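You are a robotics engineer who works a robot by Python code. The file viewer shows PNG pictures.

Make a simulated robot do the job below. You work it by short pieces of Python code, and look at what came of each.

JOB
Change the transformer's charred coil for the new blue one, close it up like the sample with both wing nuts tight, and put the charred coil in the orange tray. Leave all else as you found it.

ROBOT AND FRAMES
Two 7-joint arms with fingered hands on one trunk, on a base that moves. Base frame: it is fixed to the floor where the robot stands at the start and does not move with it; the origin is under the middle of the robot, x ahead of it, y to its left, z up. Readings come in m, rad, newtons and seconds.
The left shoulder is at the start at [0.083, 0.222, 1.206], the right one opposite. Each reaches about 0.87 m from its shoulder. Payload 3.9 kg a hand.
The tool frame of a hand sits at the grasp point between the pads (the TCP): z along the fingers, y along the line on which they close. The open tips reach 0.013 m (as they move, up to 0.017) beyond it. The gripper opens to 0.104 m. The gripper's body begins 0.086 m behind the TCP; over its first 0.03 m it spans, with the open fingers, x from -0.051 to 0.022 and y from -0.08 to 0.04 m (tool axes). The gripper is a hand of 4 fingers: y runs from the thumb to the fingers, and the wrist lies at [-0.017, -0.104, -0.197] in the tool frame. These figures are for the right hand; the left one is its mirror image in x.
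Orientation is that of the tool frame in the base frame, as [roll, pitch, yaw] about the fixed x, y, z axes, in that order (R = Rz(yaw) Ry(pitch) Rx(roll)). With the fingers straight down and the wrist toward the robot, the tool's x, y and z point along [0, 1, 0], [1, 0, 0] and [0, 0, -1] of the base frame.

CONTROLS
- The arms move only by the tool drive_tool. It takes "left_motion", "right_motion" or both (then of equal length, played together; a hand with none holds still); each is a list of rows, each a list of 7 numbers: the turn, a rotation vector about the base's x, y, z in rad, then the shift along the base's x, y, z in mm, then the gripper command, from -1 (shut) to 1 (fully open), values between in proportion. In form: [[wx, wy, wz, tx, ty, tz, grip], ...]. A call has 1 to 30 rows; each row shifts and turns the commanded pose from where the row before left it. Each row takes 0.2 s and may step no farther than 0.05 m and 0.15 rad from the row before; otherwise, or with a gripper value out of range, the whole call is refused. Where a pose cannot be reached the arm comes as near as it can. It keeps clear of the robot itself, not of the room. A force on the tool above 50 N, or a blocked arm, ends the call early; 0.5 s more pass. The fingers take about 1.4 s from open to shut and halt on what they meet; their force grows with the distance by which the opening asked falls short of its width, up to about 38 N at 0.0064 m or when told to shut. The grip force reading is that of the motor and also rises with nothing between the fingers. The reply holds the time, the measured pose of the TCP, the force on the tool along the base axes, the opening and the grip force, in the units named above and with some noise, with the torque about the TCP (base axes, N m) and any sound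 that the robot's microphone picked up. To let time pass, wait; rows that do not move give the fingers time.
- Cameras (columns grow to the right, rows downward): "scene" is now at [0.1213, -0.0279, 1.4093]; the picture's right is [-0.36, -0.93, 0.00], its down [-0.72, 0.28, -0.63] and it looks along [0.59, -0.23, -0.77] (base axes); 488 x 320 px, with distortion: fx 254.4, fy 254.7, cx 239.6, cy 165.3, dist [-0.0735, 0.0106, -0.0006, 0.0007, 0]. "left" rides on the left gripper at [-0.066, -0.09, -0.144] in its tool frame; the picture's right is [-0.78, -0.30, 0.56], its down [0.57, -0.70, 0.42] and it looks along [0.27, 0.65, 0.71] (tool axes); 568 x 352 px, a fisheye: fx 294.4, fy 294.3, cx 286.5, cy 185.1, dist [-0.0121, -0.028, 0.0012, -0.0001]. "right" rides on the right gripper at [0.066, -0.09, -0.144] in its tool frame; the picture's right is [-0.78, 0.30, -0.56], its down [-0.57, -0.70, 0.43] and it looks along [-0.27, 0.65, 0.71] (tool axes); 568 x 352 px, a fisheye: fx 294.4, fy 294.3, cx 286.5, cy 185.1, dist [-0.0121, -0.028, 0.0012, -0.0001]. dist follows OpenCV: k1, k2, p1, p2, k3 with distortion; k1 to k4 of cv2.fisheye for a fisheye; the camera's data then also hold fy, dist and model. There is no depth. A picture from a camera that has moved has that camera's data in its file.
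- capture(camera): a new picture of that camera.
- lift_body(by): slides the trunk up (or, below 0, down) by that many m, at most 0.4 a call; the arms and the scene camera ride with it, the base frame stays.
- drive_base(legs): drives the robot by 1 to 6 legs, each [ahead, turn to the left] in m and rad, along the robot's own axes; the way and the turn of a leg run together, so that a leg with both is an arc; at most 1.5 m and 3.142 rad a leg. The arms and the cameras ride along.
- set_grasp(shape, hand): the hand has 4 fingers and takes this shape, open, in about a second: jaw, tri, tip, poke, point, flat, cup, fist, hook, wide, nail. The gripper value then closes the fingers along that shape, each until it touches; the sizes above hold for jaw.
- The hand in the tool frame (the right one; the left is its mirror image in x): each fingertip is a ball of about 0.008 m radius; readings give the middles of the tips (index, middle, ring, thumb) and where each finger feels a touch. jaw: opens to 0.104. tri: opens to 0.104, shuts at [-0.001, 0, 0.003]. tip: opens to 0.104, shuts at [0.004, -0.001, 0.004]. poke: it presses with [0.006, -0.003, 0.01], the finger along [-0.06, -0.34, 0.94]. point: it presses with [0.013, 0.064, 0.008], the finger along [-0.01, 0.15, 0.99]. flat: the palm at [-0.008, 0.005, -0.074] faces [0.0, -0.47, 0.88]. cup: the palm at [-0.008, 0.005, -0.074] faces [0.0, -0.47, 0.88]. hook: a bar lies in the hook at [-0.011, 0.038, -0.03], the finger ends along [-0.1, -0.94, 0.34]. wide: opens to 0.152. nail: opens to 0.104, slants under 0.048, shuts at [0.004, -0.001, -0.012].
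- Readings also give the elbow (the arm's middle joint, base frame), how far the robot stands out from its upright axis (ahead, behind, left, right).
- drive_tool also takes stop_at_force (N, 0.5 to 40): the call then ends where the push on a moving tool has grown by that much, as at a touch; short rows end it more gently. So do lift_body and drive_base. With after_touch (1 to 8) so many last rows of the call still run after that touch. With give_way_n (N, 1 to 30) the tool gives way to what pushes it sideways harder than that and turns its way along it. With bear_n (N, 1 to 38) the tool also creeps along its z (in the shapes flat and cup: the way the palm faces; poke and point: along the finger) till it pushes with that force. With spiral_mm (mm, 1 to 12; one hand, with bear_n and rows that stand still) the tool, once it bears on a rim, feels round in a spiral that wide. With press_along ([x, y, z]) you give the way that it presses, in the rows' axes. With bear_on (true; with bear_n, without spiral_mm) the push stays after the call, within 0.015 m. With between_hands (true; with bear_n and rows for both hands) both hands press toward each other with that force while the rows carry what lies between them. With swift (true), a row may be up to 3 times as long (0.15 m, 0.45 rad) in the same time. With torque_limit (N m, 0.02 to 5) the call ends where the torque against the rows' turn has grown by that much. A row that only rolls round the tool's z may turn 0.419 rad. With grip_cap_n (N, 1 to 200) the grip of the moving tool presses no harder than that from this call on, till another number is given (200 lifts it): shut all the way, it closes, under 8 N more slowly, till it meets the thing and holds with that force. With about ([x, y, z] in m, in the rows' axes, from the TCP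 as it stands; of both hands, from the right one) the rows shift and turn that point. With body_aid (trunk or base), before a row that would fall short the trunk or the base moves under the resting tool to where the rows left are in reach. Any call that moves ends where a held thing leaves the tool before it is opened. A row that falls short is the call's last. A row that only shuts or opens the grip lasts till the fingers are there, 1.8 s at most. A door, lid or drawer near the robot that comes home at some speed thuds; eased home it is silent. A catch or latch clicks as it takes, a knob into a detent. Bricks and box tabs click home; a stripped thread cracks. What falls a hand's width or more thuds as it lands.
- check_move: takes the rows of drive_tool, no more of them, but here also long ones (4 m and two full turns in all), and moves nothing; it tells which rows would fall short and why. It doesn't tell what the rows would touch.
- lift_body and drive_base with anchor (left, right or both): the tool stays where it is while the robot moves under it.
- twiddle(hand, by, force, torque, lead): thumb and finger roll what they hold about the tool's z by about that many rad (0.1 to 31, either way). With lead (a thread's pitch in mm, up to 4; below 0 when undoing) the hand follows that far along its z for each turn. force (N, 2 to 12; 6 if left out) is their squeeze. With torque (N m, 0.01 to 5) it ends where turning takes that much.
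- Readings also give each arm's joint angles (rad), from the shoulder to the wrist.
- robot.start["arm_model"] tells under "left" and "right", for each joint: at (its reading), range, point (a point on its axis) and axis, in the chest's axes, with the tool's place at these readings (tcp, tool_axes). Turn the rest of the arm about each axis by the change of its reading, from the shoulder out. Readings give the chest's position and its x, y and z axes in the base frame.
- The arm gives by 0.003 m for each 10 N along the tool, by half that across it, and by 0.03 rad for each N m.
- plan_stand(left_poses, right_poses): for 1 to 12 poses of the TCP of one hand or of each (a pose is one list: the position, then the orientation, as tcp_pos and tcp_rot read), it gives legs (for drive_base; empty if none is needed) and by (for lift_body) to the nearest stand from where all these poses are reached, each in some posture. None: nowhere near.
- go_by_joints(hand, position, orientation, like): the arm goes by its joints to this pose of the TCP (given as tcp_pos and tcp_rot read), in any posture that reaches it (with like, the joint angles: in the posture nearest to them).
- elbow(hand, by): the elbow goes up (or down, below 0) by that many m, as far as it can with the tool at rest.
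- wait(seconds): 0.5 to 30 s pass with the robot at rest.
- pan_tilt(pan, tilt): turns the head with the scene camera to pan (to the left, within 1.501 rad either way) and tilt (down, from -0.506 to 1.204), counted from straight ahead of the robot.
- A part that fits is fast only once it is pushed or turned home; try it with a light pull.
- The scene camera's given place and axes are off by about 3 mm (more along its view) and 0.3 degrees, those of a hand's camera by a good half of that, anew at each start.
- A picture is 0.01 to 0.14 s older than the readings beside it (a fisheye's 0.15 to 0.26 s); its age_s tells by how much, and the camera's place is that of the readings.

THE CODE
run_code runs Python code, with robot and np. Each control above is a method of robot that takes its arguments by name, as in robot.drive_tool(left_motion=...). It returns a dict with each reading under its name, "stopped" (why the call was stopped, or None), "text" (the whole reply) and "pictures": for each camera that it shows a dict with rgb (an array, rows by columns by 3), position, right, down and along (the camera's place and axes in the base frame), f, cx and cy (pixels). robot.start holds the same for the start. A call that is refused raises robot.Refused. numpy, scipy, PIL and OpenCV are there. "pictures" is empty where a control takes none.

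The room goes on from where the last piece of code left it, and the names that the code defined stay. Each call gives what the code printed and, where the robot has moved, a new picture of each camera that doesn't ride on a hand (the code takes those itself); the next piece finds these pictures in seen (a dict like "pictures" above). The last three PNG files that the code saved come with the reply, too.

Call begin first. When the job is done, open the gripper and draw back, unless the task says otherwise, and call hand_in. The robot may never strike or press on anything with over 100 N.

Request:
begin()

```text
The code runs in /workdir/runs/start0.
time: 0.0
left_tcp_pos: [0.5934, 0.1284, 1.02]
left_tcp_rot: [-3.14, 0.0, 1.57]
left_contact_force: [-0.2, 0.2, -0.9]
left_ft_torque: [0.02, -0.03, 0.02]
left_finger_gap: 0.1038
left_gripper_force: 0.0
left_shape: jaw
left_fingertips: [[-0.0116, 0.0588, 0.0028], [0.0119, 0.0602, 0.0041], [0.0358, 0.0604, 0.0001], [-0.0005, -0.0604, 0.0009]]
left_joint angles: [0.674, 0.639, -0.548, 2.028, 0.492, -1.691, 0.876]
left_elbow: [0.273, 0.3572, 1.0369]
right_tcp_pos: [0.4408, -0.4157, 1.0162]
right_tcp_rot: [-3.14, 0.0, 1.569]
right_contact_force: [0.9, 0.1, 0.2]
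right_ft_torque: [0.02, -0.01, -0.05]
right_finger_gap: 0.1035
right_gripper_force: 0.1
right_shape: jaw
right_fingertips: [[0.0117, 0.0583, 0.0031], [-0.0111, 0.0591, 0.0038], [-0.0343, 0.0595, 0.0], [-0.0001, -0.06, 0.0013]]
right_joint angles: [0.157, 2.56, -0.852, 2.299, 0.311, 0.082, 1.883]
right_elbow: [0.0663, -0.3964, 1.4302]
trunk travel left (down, up): [-0.655, 0.285]
robot x, y, heading: [-0.0024, -0.0006, 0.004]
stands out: [0.67, 0.235, 0.435, 0.498]
chest position: [-0.0, -0.0004, 1.2021]
chest axes: [[1.0, 0.0, -0.0002], [0.0, 1.0, 0.0001], [0.0002, -0.0001, 1.0]]
head pan, tilt: [-0.372, 0.885]
at 0 s; pictures: scene
```

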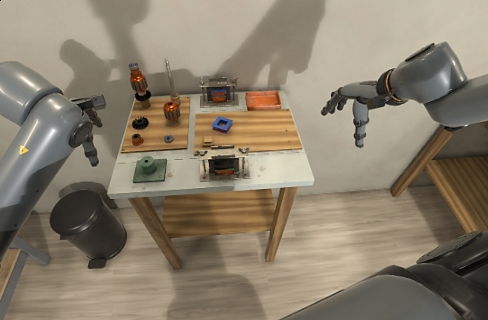

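```python
from PIL import Image
import cv2
print(robot.start.keys())
print(robot.start['arm_model'])
def save(p,name,s=2,crop=None):
    a=p['rgb']
    if crop: a=a[crop[1]:crop[3],crop[0]:crop[2]]
    im=Image.fromarray(np.asarray(a,dtype=np.uint8)); im=im.resize((int(im.width*s),int(im.height*s)),Image.LANCZOS); im.save(name)
p=robot.start['pictures']['scene']
print({k:v for k,v in p.items() if k!='rgb'})
save(p,'s.png',5,(100,50,330,210))
r=robot.capture(camera='left'); save(r['pictures']['left'],'l.png')
print(r['text'])
r=robot.capture(camera='right'); save(r['pictures']['right'],'r.png')
print({k:v for k,v in r['pictures']['right'].items() if k!='rgb'})
```

```text
dict_keys(['stopped', 'text', 'time', 'left_tcp_pos', 'left_tcp_rot', 'left_contact_force', 'left_ft_torque', 'left_finger_gap', 'left_gripper_force', 'left_shape', 'left_fingertips', 'left_joint angles', 'left_elbow', 'right_tcp_pos', 'right_tcp_rot', 'right_contact_force', 'right_ft_torque', 'right_finger_gap', 'right_gripper_force', 'right_shape', 'right_fingertips', 'right_joint angles', 'right_elbow', 'trunk travel left (down, up)', 'robot x, y, heading', 'stands out', 'chest position', 'chest axes', 'head pan, tilt', 'pictures', 'arm_model'])
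{'left': {'at': [0.6744, 0.63897, -0.54786, 2.0286, 0.49236, -1.69192, 0.87685], 'range': [[-1.15192, 2.96706], [-0.40143, 2.56563], [-2.56563, 2.56563], [0.03491, 2.51327], [-2.86234, 2.86234], [-2.00713, 2.00713], [-3.00197, 3.00197]], 'point': [[0.0698, 0.1536, 0.0001], [0.0826, 0.2218, 0.0044], [0.1337, 0.2682, -0.0482], [0.2761, 0.3591, -0.1637], [0.3494, 0.2825, -0.1246], [0.488, 0.1451, 0.0147], [0.521, 0.1451, -0.0292]], 'axis': [[0.0, -0.9554, -0.2955], [0.781, -0.1845, 0.5967], [-0.589, -0.5353, 0.6054], [-0.2294, -0.6075, -0.7604], [-0.4348, 0.763, -0.4784], [-0.6138, -0.6398, -0.4625], [-0.6016, -0.0003, 0.7988]], 'slides': [False, False, False, False, False, False, False], 'tcp': [0.5924, 0.1283, -0.1818], 'tool_axes': [[-0.0004, 1.0, 0.0], [1.0, 0.0004, -0.0002], [-0.0002, 0.0, -1.0]]}, 'right': {'at': [0.15656, 2.5597, -0.85207, 2.2979, 0.31049, 0.08273, 1.88373], 'range': [[-1.15192, 2.96706], [-0.40143, 2.56563], [-2.56563, 2.56563], [0.03491, 2.51327], [-2.86234, 2.86234], [-2.00713, 2.00713], [-3.00197, 3.00197]], 'point': [[0.0698, -0.1535, 0.0001], [0.073, -0.2229, 0.0003], [0.0644, -0.2708, 0.0722], [0.0664, -0.4002, 0.2306], [0.1464, -0.4329, 0.1577], [0.3368, -0.4322, 0.0119], [0.3699, -0.4322, -0.032]], 'axis': [[0.0, -0.9553, 0.2956], [-0.9877, -0.0461, -0.1492], [-0.0993, -0.5519, 0.828], [0.6641, 0.5829, 0.4682], [0.6196, -0.0787, -0.781], [0.7602, 0.308, 0.5721], [0.6013, -0.0002, -0.799]], 'slides': [False, False, False, False, False, False, False], 'tcp': [0.4412, -0.4154, -0.1847], 'tool_axes': [[0.0, 1.0, -0.0002], [1.0, 0.0, -0.0006], [-0.0006, -0.0002, -1.0]]}}
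{'position': array([ 0.1213, -0.0279,  1.4093]), 'right': array([-0.3633, -0.9317,  0.    ]), 'down': array([-0.7207,  0.2811, -0.6337]), 'along': array([ 0.5904, -0.2302, -0.7736]), 'f': 254.4, 'cx': 239.6, 'cy': 165.3, 'fy': 254.7, 'dist': array([-0.0735,  0.0106, -0.0006,  0.0007,  0.    ]), 'model': 'radial', 'age_s': 0.029}
taken
{'position': array([ 0.353 , -0.3478,  1.1611]), 'right': array([ 0.2961, -0.7762,  0.5567]), 'down': array([-0.7019, -0.572 , -0.4244]), 'along': array([ 0.6479, -0.2651, -0.7142]), 'f': 294.4, 'cx': 286.5, 'cy': 185.1, 'fy': 294.3, 'dist': array([-0.0121, -0.028 ,  0.0012, -0.0001]), 'model': 'fisheye', 'age_s': 0.222}
at 0 s; pictures: s.png, l.png, r.png
```

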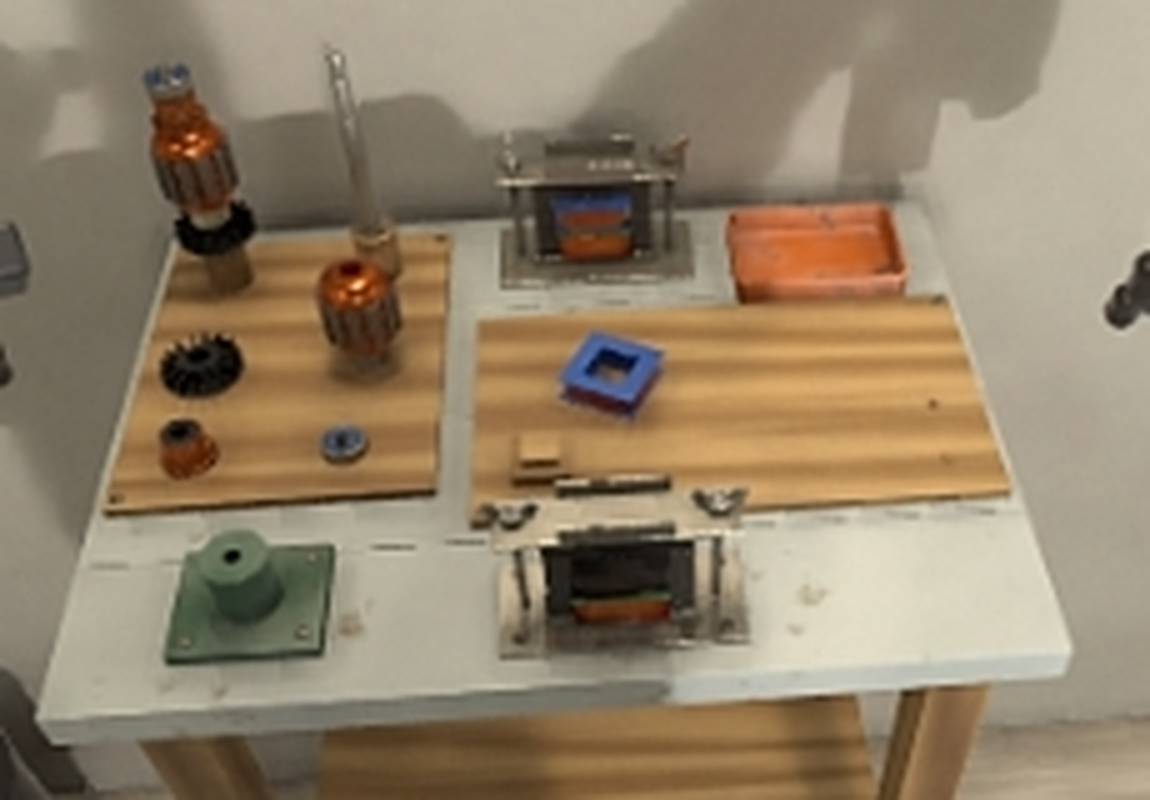

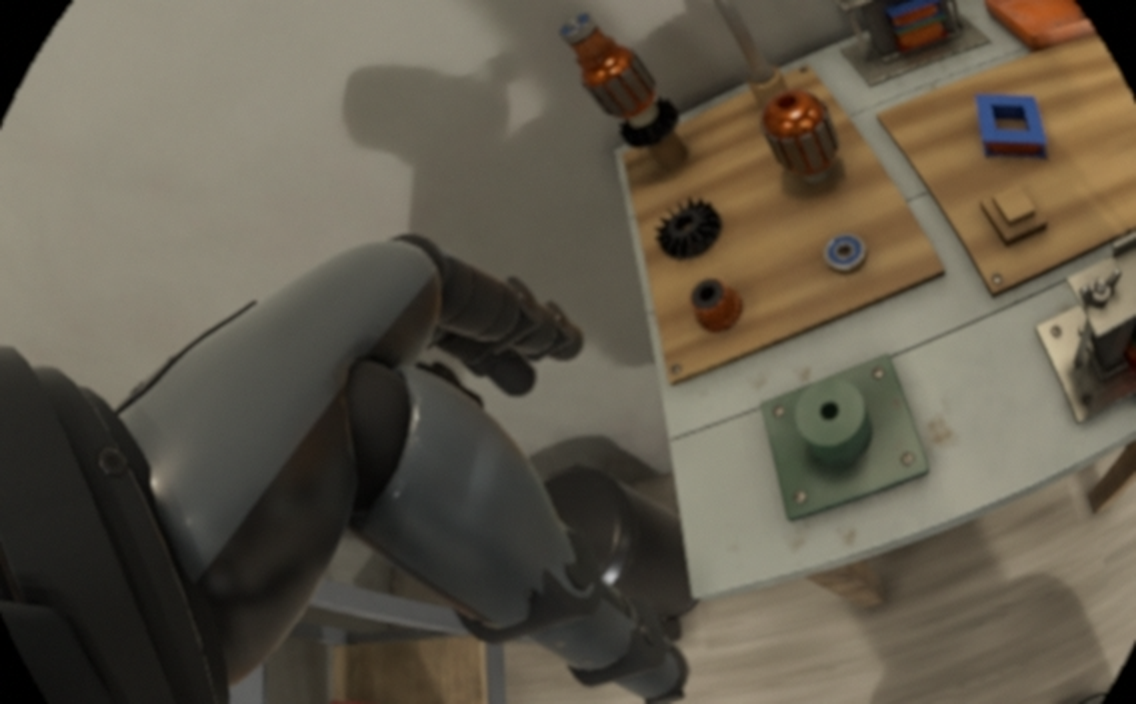

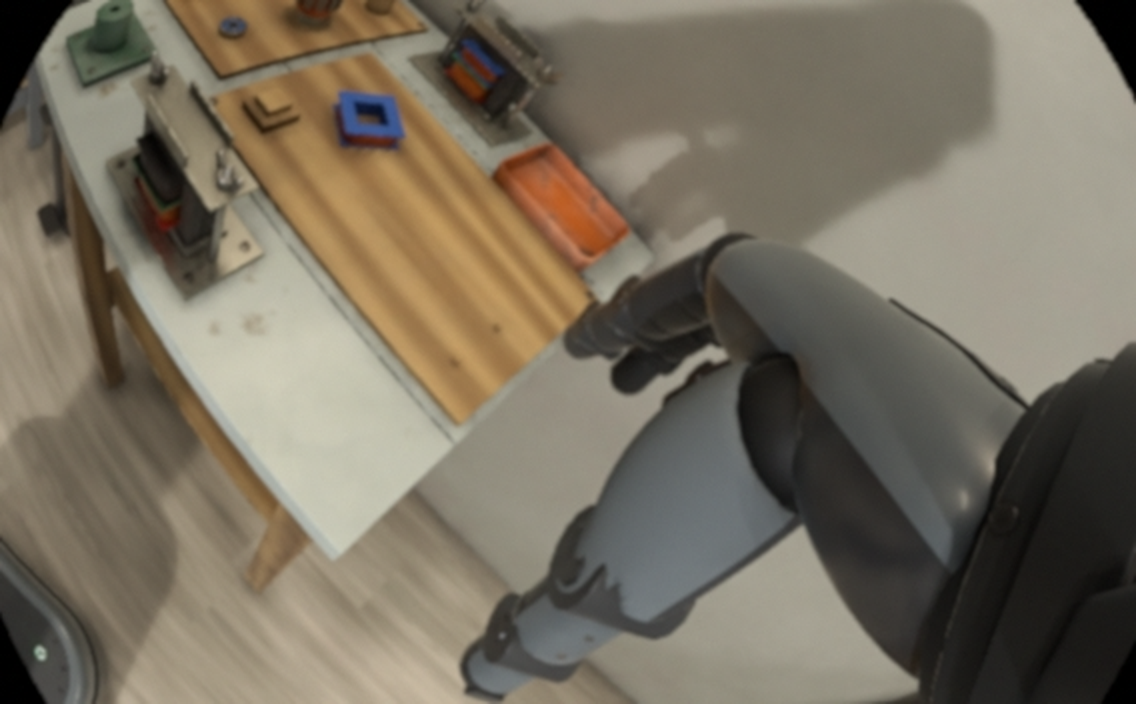

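```python
from scipy.spatial.transform import Rotation as Rot
np.set_printoptions(precision=4,suppress=True,linewidth=150)
def K(p): return np.array([[p['f'],0,p['cx']],[0,p['fy'],p['cy']],[0,0,1.]])
def Rc(p): return np.array([p['right'],p['down'],p['along']],float).T
def ray(p,uv):
    a=np.array(uv,float).reshape(-1,1,2)
    if p['model']=='fisheye': n=cv2.fisheye.undistortPoints(a,K(p),np.array(p['dist'],float))
    else: n=cv2.undistortPoints(a,K(p),np.array(p['dist'],float))
    n=n.reshape(-1,2); d=np.c_[n,np.ones(len(n))]@Rc(p).T
    d/=np.linalg.norm(d,axis=1)[:,None]
    return d[0] if np.ndim(uv)==1 else d
def proj(p,P):
    Q=(np.array(P,float).reshape(-1,3)-p['position'])@Rc(p)
    if p['model']=='fisheye':
        r=np.hypot(Q[:,0],Q[:,1]); th=np.arctan2(r,Q[:,2]); k=p['dist']
        td=th*(1+k[0]*th**2+k[1]*th**4+k[2]*th**6+k[3]*th**8)
        o=np.c_[p['f']*td*Q[:,0]/r+p['cx'],p['fy']*td*Q[:,1]/r+p['cy']]
    else: o=cv2.projectPoints(Q,np.zeros(3),np.zeros(3),K(p),np.array(p['dist'],float))[0].reshape(-1,2)
    return o[0] if np.ndim(P)==1 else o
def onz(p,uv,z):
    d=ray(p,uv); return p['position']+d*((z-p['position'][2])/d[2])
def tri(*obs):
    A=np.zeros((3,3));b=np.zeros(3)
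    for p,uv in obs:
        d=ray(p,uv);M=np.eye(3)-np.outer(d,d);A+=M;b+=M@p['position']
    X=np.linalg.solve(A,b)
    return X,[np.round(proj(p,X)-uv,1) for p,uv in obs]
S0=robot.start['pictures']['scene']
L0=robot.capture(camera='left')['pictures']['left']; R0=robot.capture(camera='right')['pictures']['right']
s=lambda x,y:(100+(x+.5)/5-.5,50+(y+.5)/5-.5)
h=lambda x,y:((x+.5)/2-.5,(y+.5)/2-.5)
print('green hole',tri((S0,s(232,555)),(L0,h(829,410)),(R0,h(115,8))))
print('bearing',tri((S0,s(343,440)),(L0,h(845,249)),(R0,h(232,25))))
print('blue',tri((S0,s(612,362)),(L0,h(1011,117)),(R0,h(369,112))))
print('FR corner',tri((S0,s(1070,648)),(R0,h(335,556))))
print('FL corner',tri((S0,s(40,718)),(L0,h(692,597))))
print('BL corner',tri((S0,s(172,230)),(L0,h(617,150))))
print('nutL',tri((S0,s(512,513)),(L0,h(1099,290)),(R0,h(157,70))))
print('nutR',tri((S0,s(720,500)),(R0,h(227,175))))
print('peg',tri((S0,s(540,447)),(L0,h(1015,203)),(R0,h(273,100))))
```

```text
green hole (array([0.6372, 0.0467, 0.8735]), [array([1.4, 0.6]), array([-2.6, -0.6]), array([-0.3, -0.7])])
bearing (array([ 0.7377, -0.0293,  0.8426]), [array([1.3, 0.7]), array([-1.9,  0.2]), array([ 0.2, -1.2])])
blue (array([ 0.7333, -0.2075,  0.8521]), [array([0.8, 1.1]), array([-1.1, -0.9]), array([ 0.3, -1.4])])
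FR corner (array([ 0.4382, -0.381 ,  0.8264]), [array([1.2, 0.8]), array([-0.1, -3.4])])
FL corner (array([0.5983, 0.1708, 0.8351]), [array([ 0.8, -0.1]), array([-1.6,  0.8])])
BL corner (array([0.9544, 0.049 , 0.875 ]), [array([0.3, 2. ]), array([-1.9, -3.2])])
nutL (array([ 0.5774, -0.1014,  0.9103]), [array([0.9, 0.6]), array([-1.3, -0.7]), array([-0.3, -1. ])])
nutR (array([ 0.5502, -0.2073,  0.9061]), [array([0.2, 0.5]), array([ 0.7, -1.2])])
peg (array([ 0.6786, -0.1426,  0.8504]), [array([1.2, 0.6]), array([-1.5, -0.3]), array([-0.4, -1.2])])
at 0 s; pictures: none, as the robot has not moved
```

```python
from PIL import ImageDraw
import time
ST={'last':robot.start}
GR={'left':1.0,'right':1.0}
def upd(r):
    if 'right_tcp_pos' in r: ST['last']=r
    return r
def pose(hd):
    r=ST['last']; return np.array(r[hd+'_tcp_pos'],float),Rot.from_euler('xyz',r[hd+'_tcp_rot']).as_matrix()
def brief(r,hd):
    print(hd,'t',r['time'],'pos',np.array(r[hd+'_tcp_pos']),'rot',np.array(r[hd+'_tcp_rot']),'F',r[hd+'_contact_force'],'T',r[hd+'_ft_torque'],'gap',r[hd+'_finger_gap'],'gf',r[hd+'_gripper_force'],'stopped:',r['stopped'])
    known=('time:','left_','right_','trunk','robot x','stands out','chest','head pan')
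    for l in r['text'].split('\n'):
        if not l.startswith(known) or (l.startswith(hd+'_') and 'touch' in l): print('   |',l)
def Rdown(yaw):
    # fingers down, tool y along base heading yaw
    return Rot.from_euler('z',yaw).as_matrix()@np.array([[0,1,0],[1,0,0],[0,0,-1.]]).T
def rows_to(hd,P,R=None,grip=None,step=0.03,rstep=0.12,nmin=1):
    p0,R0_=pose(hd)
    d=np.array(P,float)-p0 if P is not None else np.zeros(3)
    w=Rot.from_matrix(R@R0_.T).as_rotvec() if R is not None else np.zeros(3)
    n=int(max(nmin,np.ceil(np.linalg.norm(d)/step),np.ceil(np.linalg.norm(w)/rstep)))
    g=GR[hd] if grip is None else grip
    return [[*map(float,w/n),*map(float,d*1000/n),float(g)] for _ in range(n)]
def drive(hd,rows,quiet=False,**kw):
    r=None
    for i in range(0,len(rows),30):
        r=upd(robot.drive_tool(**{hd+'_motion':rows[i:i+30]},**kw))
        if r['stopped']: break
    GR[hd]=rows[-1][6]
    if not quiet or r['stopped']: brief(r,hd)
    return r
def move(hd,P,R=None,grip=None,step=0.03,rstep=0.12,quiet=False,**kw):
    return drive(hd,rows_to(hd,P,R,grip,step,rstep),quiet=quiet,**kw)
def check(hd,P,R=None):
    r=robot.check_move(**{hd+'_motion':rows_to(hd,P,R,step=0.05,rstep=0.15)[:30]}); print(r['text']); return r
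def cap(c):
    return robot.capture(camera=c)['pictures'][c]
class View:
    def __init__(s,p,target,width=0.2,W=900,H=700,up=(0,0,1)):
        s.p=p; a=np.array(target,float)-p['position']; D=np.linalg.norm(a); a/=D
        r=np.cross(a,up); r/=np.linalg.norm(r); d=np.cross(a,r)
        f=W*D/width
        s.c=dict(position=np.array(p['position'],float),right=r,down=d,along=a,f=f,fy=f,cx=(W-1)/2,cy=(H-1)/2,dist=np.zeros(5),model='radial')
        xx,yy=np.meshgrid(np.arange(W),np.arange(H))
        dirs=a+((xx.ravel()-s.c['cx'])/f)[:,None]*r+((yy.ravel()-s.c['cy'])/f)[:,None]*d
        uv=proj(p,p['position']+dirs).astype(np.float32)
        s.img=cv2.remap(np.asarray(p['rgb'],np.uint8),uv[:,0].reshape(H,W),uv[:,1].reshape(H,W),cv2.INTER_CUBIC)
        s.c['rgb']=s.img
    def save(s,name,gamma=0.8,pts=None,lines=None):
        im=Image.fromarray((255*(s.img/255.)**gamma).astype(np.uint8)); dr=ImageDraw.Draw(im)
        if pts is not None:
            for P in pts:
                u,v=proj(s.c,P); dr.line([u-5,v,u+5,v],fill=(0,255,0)); dr.line([u,v-5,u,v+5],fill=(0,255,0))
        if lines is not None:
            for A,B in lines:
                dr.line([*proj(s.c,A),*proj(s.c,B)],fill=(0,255,255))
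        im.save(name); return s.c
def view(p,target,name,width=0.2,gamma=0.8,pts=None,lines=None,**k): return View(p,target,width,**k).save(name,gamma,pts,lines)
YAW=np.radians(-16)
upd(robot.wait(seconds=0.5))
check('right',[0.50,-0.23,1.0],Rdown(YAW))
move('right',[0.50,-0.23,1.0],Rdown(YAW))
R1=cap('right'); save(R1,'r.png')
V1=view(R1,[0.564,-0.154,0.88],'v.png',0.22)
```

```text
right hand would fall short: row 2, 3, 4 (row 2: joint 2, 7 at its end (1 is at the shoulder); short by 0.045 m and 0.07 rad; another posture of the arm reaches the last pose; with body_aid the robot looks for a place from which the rows are in reach)
right fingertips at the last pose, as now bent (base frame): [[0.561, -0.235, 0.998], [0.555, -0.257, 0.997], [0.548, -0.28, 1.001], [0.443, -0.213, 1.0]]
right t 1.9 pos [ 0.4586 -0.3636  1.0105] rot [-3.139 -0.01   1.498] F [-0.1, 0.3, 0.3] T [0.01, -0.01, 0.0] gap 0.1035 gf 0.0 stopped: None
   | right hand out of reach, approached as far as the arm can: row 3 (row 3: joint 2, 7 at its end (1 is at the shoulder); short by 0.028 m and 0.052 rad)
   | right joints allow a turn about the tool's z of: [0.0, -6.283]
at 2 s; pictures: scene, r.png, v.png
```

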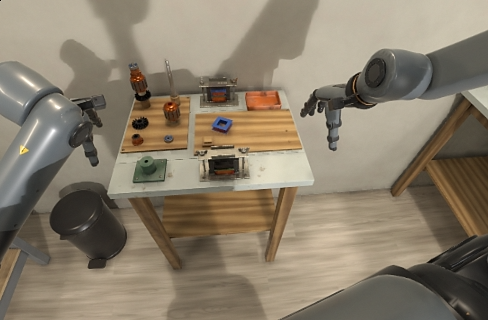

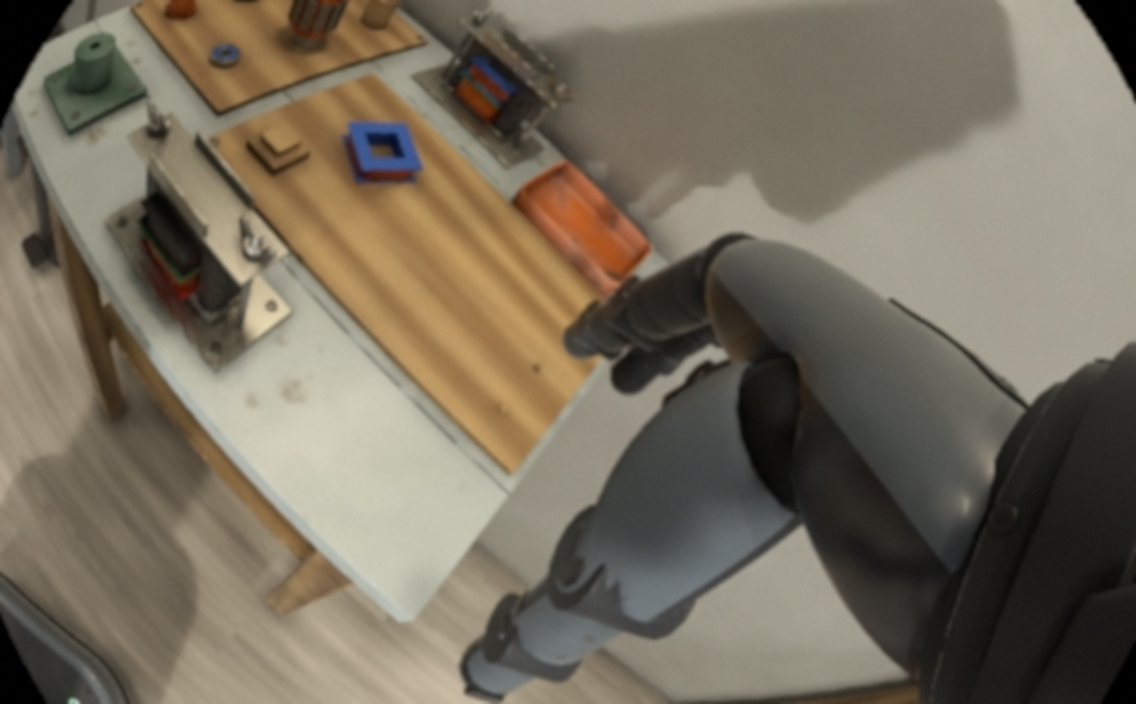

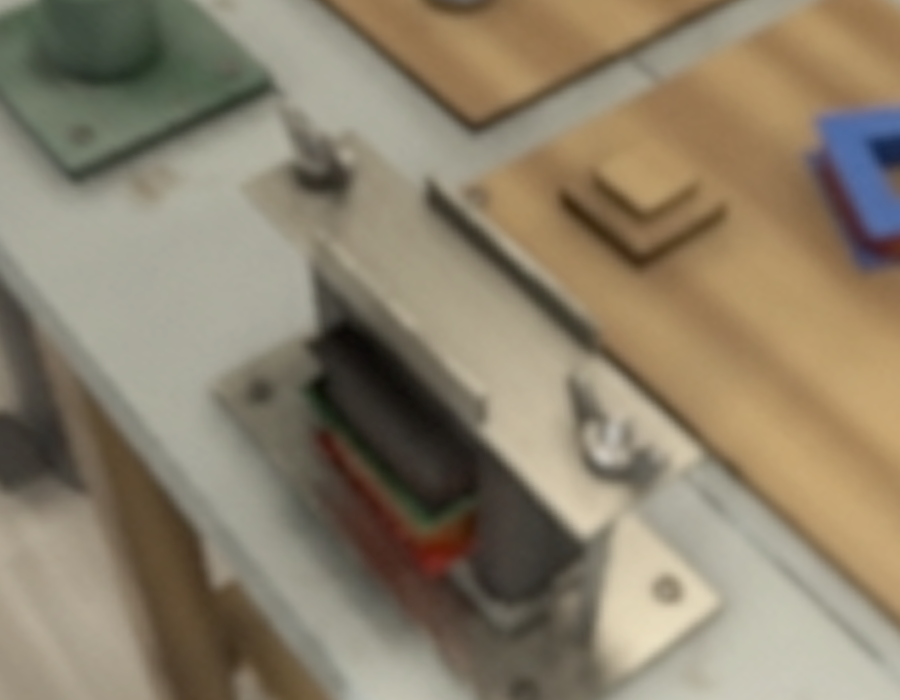

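```python
from scipy.optimize import least_squares
AM=robot.start['arm_model']
def fk(hd,q,chest=None,full=False):
    m=AM[hd]; Rr=np.eye(3); t=np.zeros(3); pts=[]
    for i in range(7):
        ax=np.array(m['axis'][i]); ax=ax/np.linalg.norm(ax); pt=np.array(m['point'][i])
        pts.append(Rr@pt+t)
        Ri=Rot.from_rotvec(ax*(q[i]-m['at'][i])).as_matrix()
        t=Rr@(pt-Ri@pt)+t; Rr=Rr@Ri
    P=Rr@np.array(m['tcp'])+t; Rt=Rr@np.array(m['tool_axes']).T
    if chest is None: cp=np.array(ST['last']['chest position']); cR=np.array(ST['last']['chest axes']).T
    else: cp,cR=chest
    if full: return cR@P+cp,cR@Rt,np.array(pts)@cR.T+cp
    return cR@P+cp,cR@Rt
print(fk('right',ST['last']['right_joint angles']),pose('right'))
def ik(hd,P,R,chest=None,n=12,q0=None,seed=0):
    rg=np.array(AM[hd]['range']); mid=rg.mean(1); half=(rg[:,1]-rg[:,0])/2
    rs=np.random.RandomState(seed); out=[]
    def f(q):
        p,r=fk(hd,q,chest)
        return np.r_[(p-P)*100,Rot.from_matrix(r@R.T).as_rotvec()*30,0.3*((q-mid)/half)**3]
    for k in range(n):
        x=np.clip(q0,rg[:,0]+1e-3,rg[:,1]-1e-3) if (q0 is not None and k==0) else mid+half*rs.uniform(-.8,.8,7)
        s_=least_squares(f,x,bounds=(rg[:,0],rg[:,1]),max_nfev=60)
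        e=np.linalg.norm(s_.fun[:6]); mg=np.min(np.minimum(s_.x-rg[:,0],rg[:,1]-s_.x))
        if e<0.1 and not any(np.abs(o[1]-s_.x).max()<0.3 for o in out): out.append((mg,s_.x,fk(hd,s_.x,chest,True)[2][3]))
    return sorted(out,key=lambda o:-o[0])
for cz in (1.2,1.32,1.42):
    for P in ([0.564,-0.154,0.91],[0.76,-0.39,0.87]):
        print(cz,P)
        for o in ik('right',np.array(P),Rdown(YAW),(np.array([0,0,cz]),np.eye(3)),n=6): print('  ',round(o[0],2),o[1],o[2])
```

```text
(array([ 0.4588, -0.3636,  1.0116]), array([[ 0.0705,  0.9975, -0.0022],
       [ 0.9975, -0.0705,  0.0087],
       [ 0.0085, -0.0028, -1.    ]])) (array([ 0.4586, -0.3636,  1.0105]), array([[ 0.0727,  0.9974, -0.0019],
       [ 0.9973, -0.0727,  0.0102],
       [ 0.01  , -0.0026, -0.9999]]))
1.2 [0.564, -0.154, 0.91]
   0.66 [ 1.5015  1.1342 -1.6375  1.8581 -2.1825  1.1113 -1.5839] [ 0.306  -0.4079  1.2597]
   0.42 [ 0.5244  0.7685 -0.7767  2.0526  0.3081 -1.5842  1.2739] [ 0.2325 -0.3944  1.0249]
   0.39 [ 0.9609  1.1023 -1.2751  2.1186  0.5746 -1.3679  1.6489] [ 0.2732 -0.4355  1.1498]
1.2 [0.76, -0.39, 0.87]
   0.97 [ 0.9937  0.8866 -1.101   1.0048  0.9408 -0.8134  0.7918] [ 0.3086 -0.3899  1.1275]
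   0.92 [ 0.8615  0.7452 -0.7088  0.9575  0.7116 -0.9348  0.6347] [ 0.3046 -0.3699  1.0875]
   0.42 [1.3793 0.0198 1.9846 1.0132 2.1757 0.781  2.3362] [ 0.368  -0.1862  1.137 ]
   0.16 [ 1.1787  0.8986 -1.3861  0.6039 -1.5946  0.6685 -2.8442] [ 0.327  -0.3791  1.1649]
1.32 [0.564, -0.154, 0.91]
   0.67 [ 0.3244  0.5805 -0.7834  1.7999  0.0368 -1.3397  1.2138] [ 0.1869 -0.3574  1.0884]
   0.66 [ 0.5778  0.8372 -1.1152  1.8508  0.2286 -1.2773  1.5234] [ 0.2353 -0.4042  1.1574]
   0.46 [ 1.3358  0.9412 -1.7333  1.6818 -2.4036  0.9938 -1.4192] [ 0.3312 -0.3796  1.3195]
1.32 [0.76, -0.39, 0.87]
1.42 [0.564, -0.154, 0.91]
   0.88 [ 0.2824  0.4774 -0.8412  1.5029 -0.0945 -1.0916  1.2843] [ 0.1751 -0.3309  1.1701]
   0.33 [ 1.2223  0.7312 -1.8368  1.4223 -2.5306  0.867  -1.2873] [ 0.3447 -0.3394  1.3645]
1.42 [0.76, -0.39, 0.87]
at 2 s; pictures: none, as the robot has not moved
```

```python
r=upd(robot.lift_body(by=0.07)); brief(r,'right'); print(r['chest position'])
def eul(R): return [float(x) for x in Rot.from_matrix(R).as_euler('xyz')]
P=np.array([0.54,-0.25,1.05])
sol=ik('right',P,Rdown(YAW),q0=np.array([0.5,0.8,-0.8,2.0,0.3,-1.5,1.2]),n=1); print(sol)
r=upd(robot.go_by_joints(hand='right',position=list(map(float,P)),orientation=eul(Rdown(YAW)),like=list(map(float,sol[0][1])))); brief(r,'right'); print(r['right_joint angles'],r['chest position'])
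R1=cap('right'); save(R1,'r.png')
V1=view(R1,[0.564,-0.154,0.88],'v.png',0.22)
```

```text
right t 3.3 pos [ 0.4602 -0.3637  1.0808] rot [-3.141 -0.011  1.5  ] F [-0.3, 0.1, 0.5] T [0.01, 0.0, 0.01] gap 0.1035 gf 0.0 stopped: None
[0.0003, -0.0, 1.2728]
[(np.float64(0.21419661544929314), array([ 0.6556,  1.3975, -0.8234,  2.2991,  0.7362, -1.3387,  1.4147]), array([ 0.1909, -0.4899,  1.2473]))]
right t 6.3 pos [ 0.5393 -0.2509  1.0501] rot [-3.137  0.003  1.294] F [0.1, 0.3, 0.6] T [-0.01, -0.04, 0.01] gap 0.1037 gf 0.0 stopped: None
[0.634, 1.381, -0.798, 2.295, 0.733, -1.349, 1.398] [-0.001, -0.0006, 1.2738]
at 6 s; pictures: scene, r.png, v.png
```

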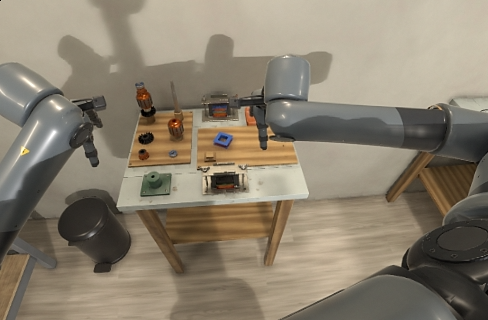

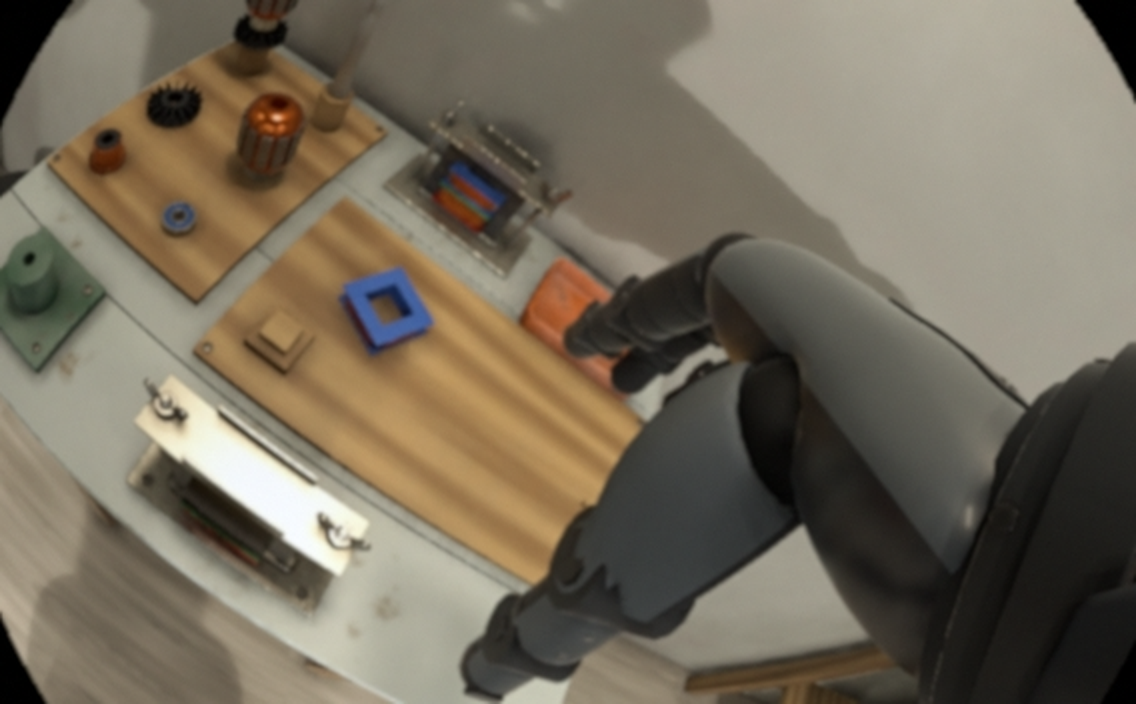

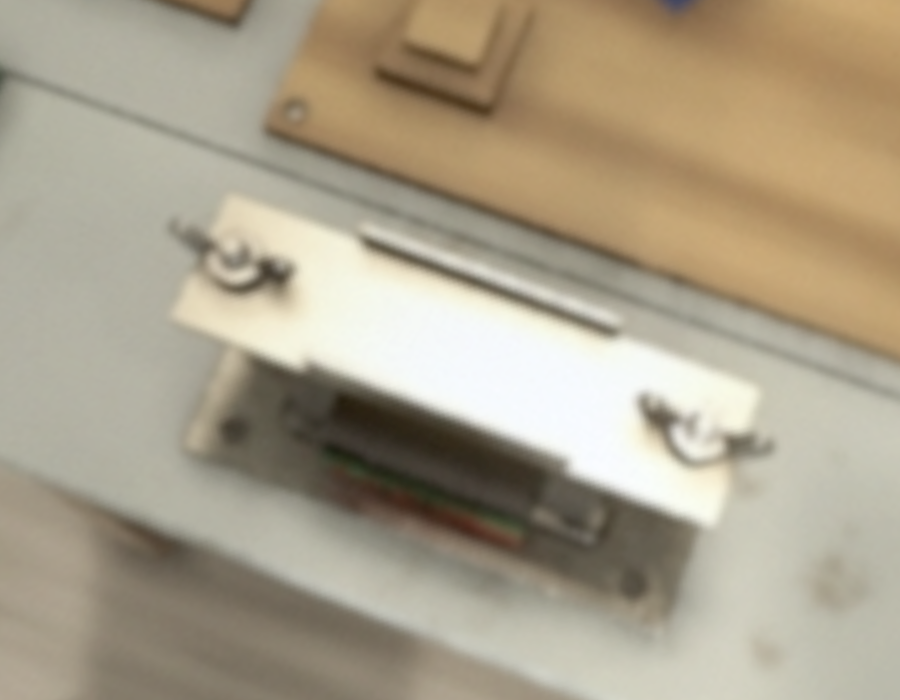

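```python
O=np.array([0.564,-0.154,0.])
def setframe(o,yaw):
    global O,YAW,U,Vv,Z
    O=np.array([o[0],o[1],0.]); YAW=yaw; U=np.array([np.cos(yaw),np.sin(yaw),0]); Vv=np.array([-np.sin(yaw),np.cos(yaw),0]); Z=np.array([0,0,1.])
setframe(O,YAW)
def T(u,v,z): return O+u*U+v*Vv+z*Z
def Ti(P): d=np.array(P)-O; return np.array([d@U,d@Vv,d[2]])
def Rp(pitch,dy=0):
    # fingers tilted forward by pitch (rad), heading YAW+dy
    return Rot.from_euler('z',YAW+dy).as_matrix()@Rot.from_euler('y',-pitch).as_matrix()@Rdown(0)
print(Rp(0.7))
move('right',T(0.0,-0.15,1.0),Rp(0.35),grip=-0.9)
Ra=cap('right')
check('right',T(0.0,-0.145,0.90),Rp(0.7))
move('right',T(0.0,-0.145,0.90),Rp(0.7),stop_at_force=8)
robot.wait(seconds=0.5)
R2=cap('right'); save(R2,'r.png')
V2=view(R2,T(0,0,0.875),'v.png',0.18)
```

```text
[[ 0.2756  0.7352  0.6193]
 [ 0.9613 -0.2108 -0.1776]
 [ 0.      0.6442 -0.7648]]
right t 7.6 pos [ 0.5253 -0.298   1.0004] rot [ 2.788 -0.003  1.288] F [-0.5, -0.9, -1.2] T [0.01, -0.04, -0.03] gap 0.0311 gf 0.1 stopped: None
   | right joints allow a turn about the tool's z of: [1.047, -0.873]
every row is in reach
right fingertips at the last pose, as now bent (base frame): [[0.536, -0.288, 0.903], [0.531, -0.307, 0.904], [0.524, -0.324, 0.906], [0.512, -0.29, 0.887]]
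right t 12.4 pos [ 0.5218 -0.293   0.8991] rot [2.443 0.002 1.294] F [0.8, -0.1, -0.4] T [0.0, 0.0, 0.01] gap 0.0055 gf 0.1 stopped: None
   | right joints allow a turn about the tool's z of: [2.618, -1.222]
at 13 s; pictures: scene, r.png, v.png
```

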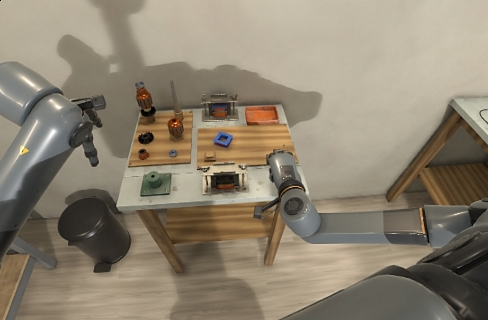

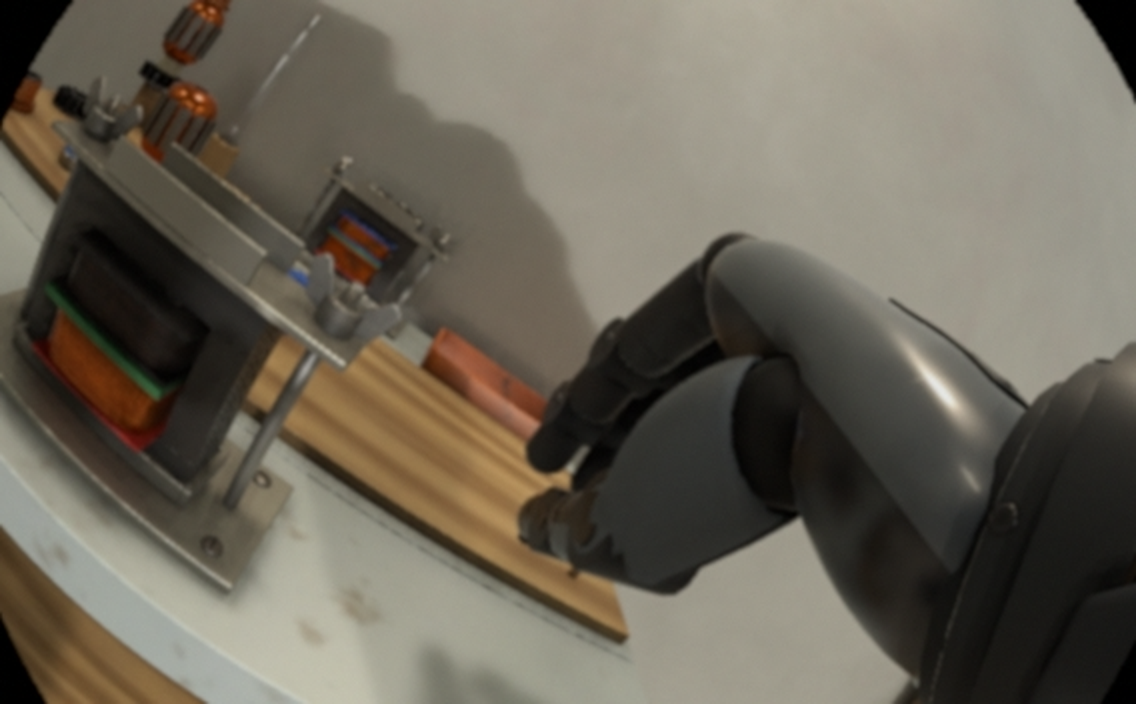

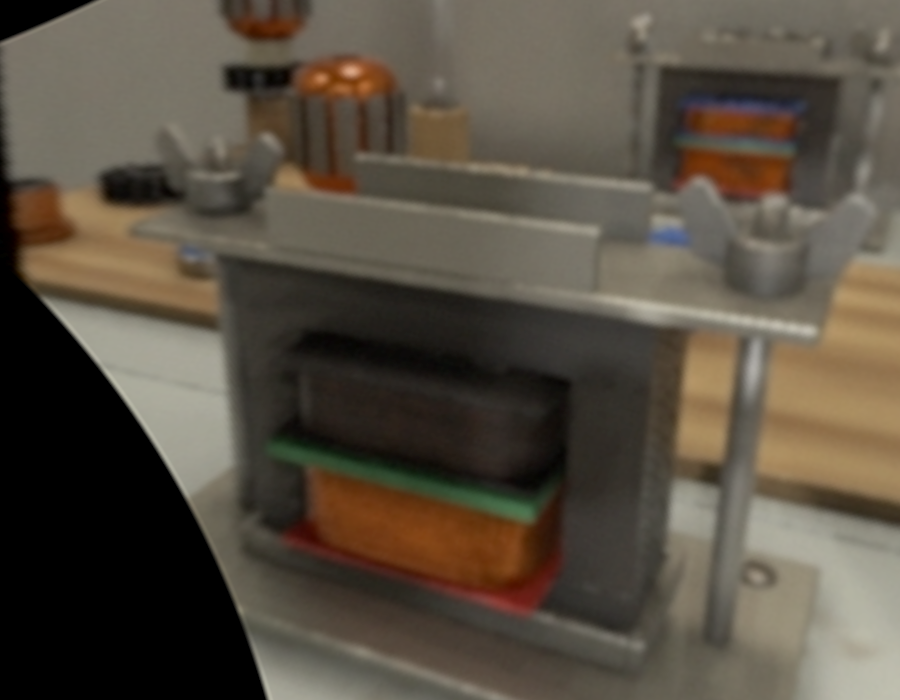

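```python
move('right',T(0.0,-0.16,0.99),Rp(0.6),quiet=True)
robot.wait(seconds=0.5); R3=cap('right')
check('right',T(0.22,-0.15,0.97),Rp(0.55))
move('right',T(0.12,-0.15,0.98),Rp(0.55),quiet=True)
robot.wait(seconds=0.5); R4=cap('right')
save(R4,'r.png')
V3=view(R3,T(0,0,0.875),'v3.png',0.18)
V4=view(R4,T(0.28,0,0.875),'v.png',0.22)
```

```text
every row is in reach
right fingertips at the last pose, as now bent (base frame): [[0.745, -0.354, 0.973], [0.74, -0.372, 0.973], [0.734, -0.39, 0.976], [0.724, -0.356, 0.962]]
at 16 s; pictures: scene, r.png, v3.png, v.png
```

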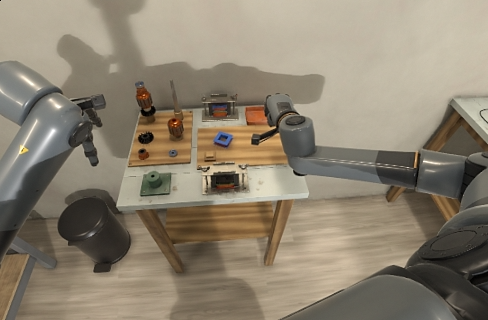

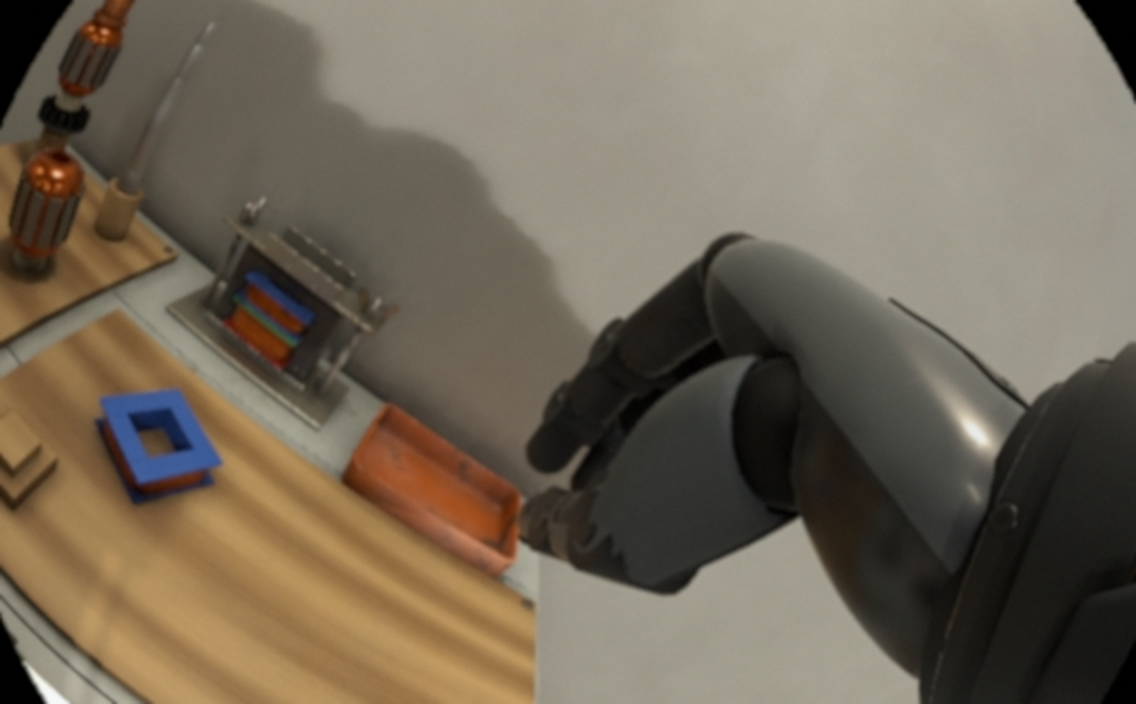

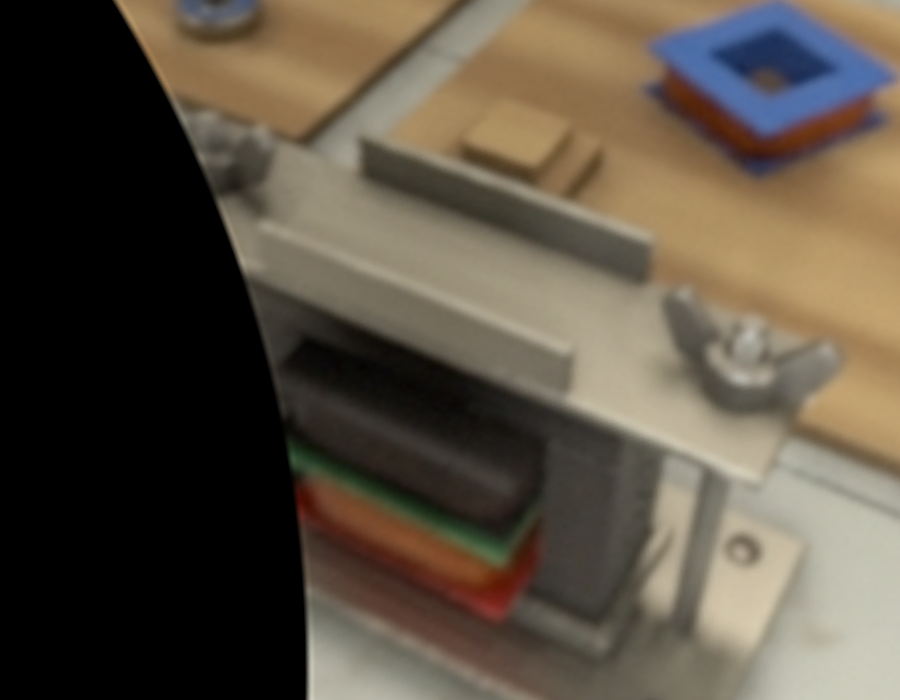

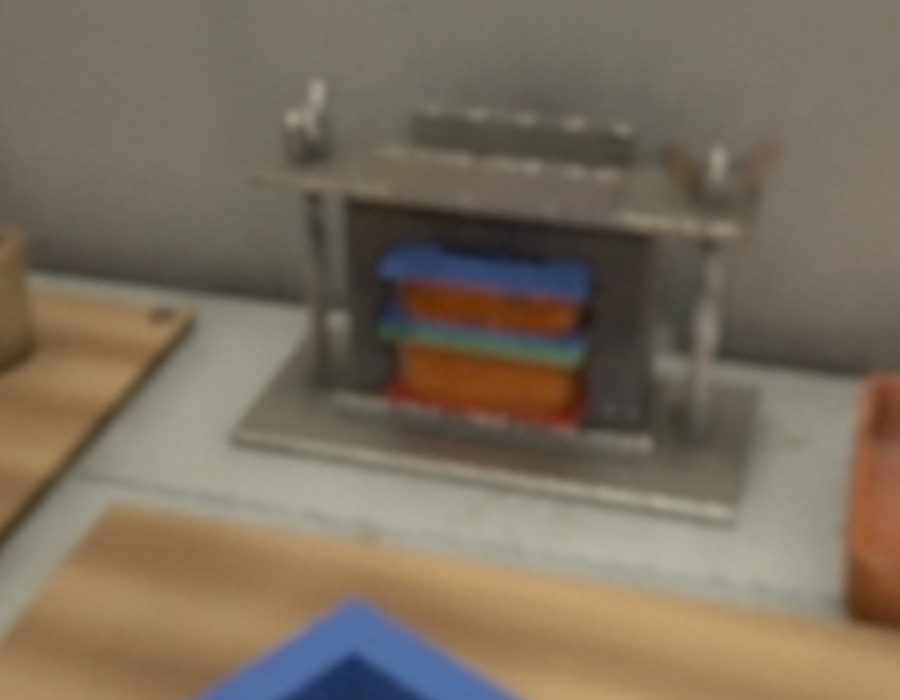

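```python
move('right',T(0.24,-0.14,0.96),Rp(0.5),quiet=False)
robot.wait(seconds=0.5); R5=cap('right')
V5=view(R5,T(0.28,0,0.875),'v5.png',0.18)
move('right',T(0.17,-0.09,0.95),Rp(0.0),quiet=False)
robot.wait(seconds=0.5); R6=cap('right')
V6=view(R6,[0.733,-0.207,0.85],'v6.png',0.12)
save(R6,'r.png')
```

```text
right t 17.9 pos [ 0.7521 -0.3545  0.9593] rot [2.641 0.    1.291] F [-0.7, -0.1, 0.3] T [0.01, 0.01, -0.01] gap 0.0055 gf 0.0 stopped: None
   | right joints allow a turn about the tool's z of: [1.92, -1.745]
right t 20.0 pos [ 0.7037 -0.2856  0.948 ] rot [ 3.139 -0.001  1.291] F [0.9, -0.2, 0.9] T [0.0, 0.03, 0.01] gap 0.0055 gf 0.1 stopped: None
   | right joints allow a turn about the tool's z of: [1.396, -1.571]
at 21 s; pictures: scene, v5.png, v6.png, r.png
```

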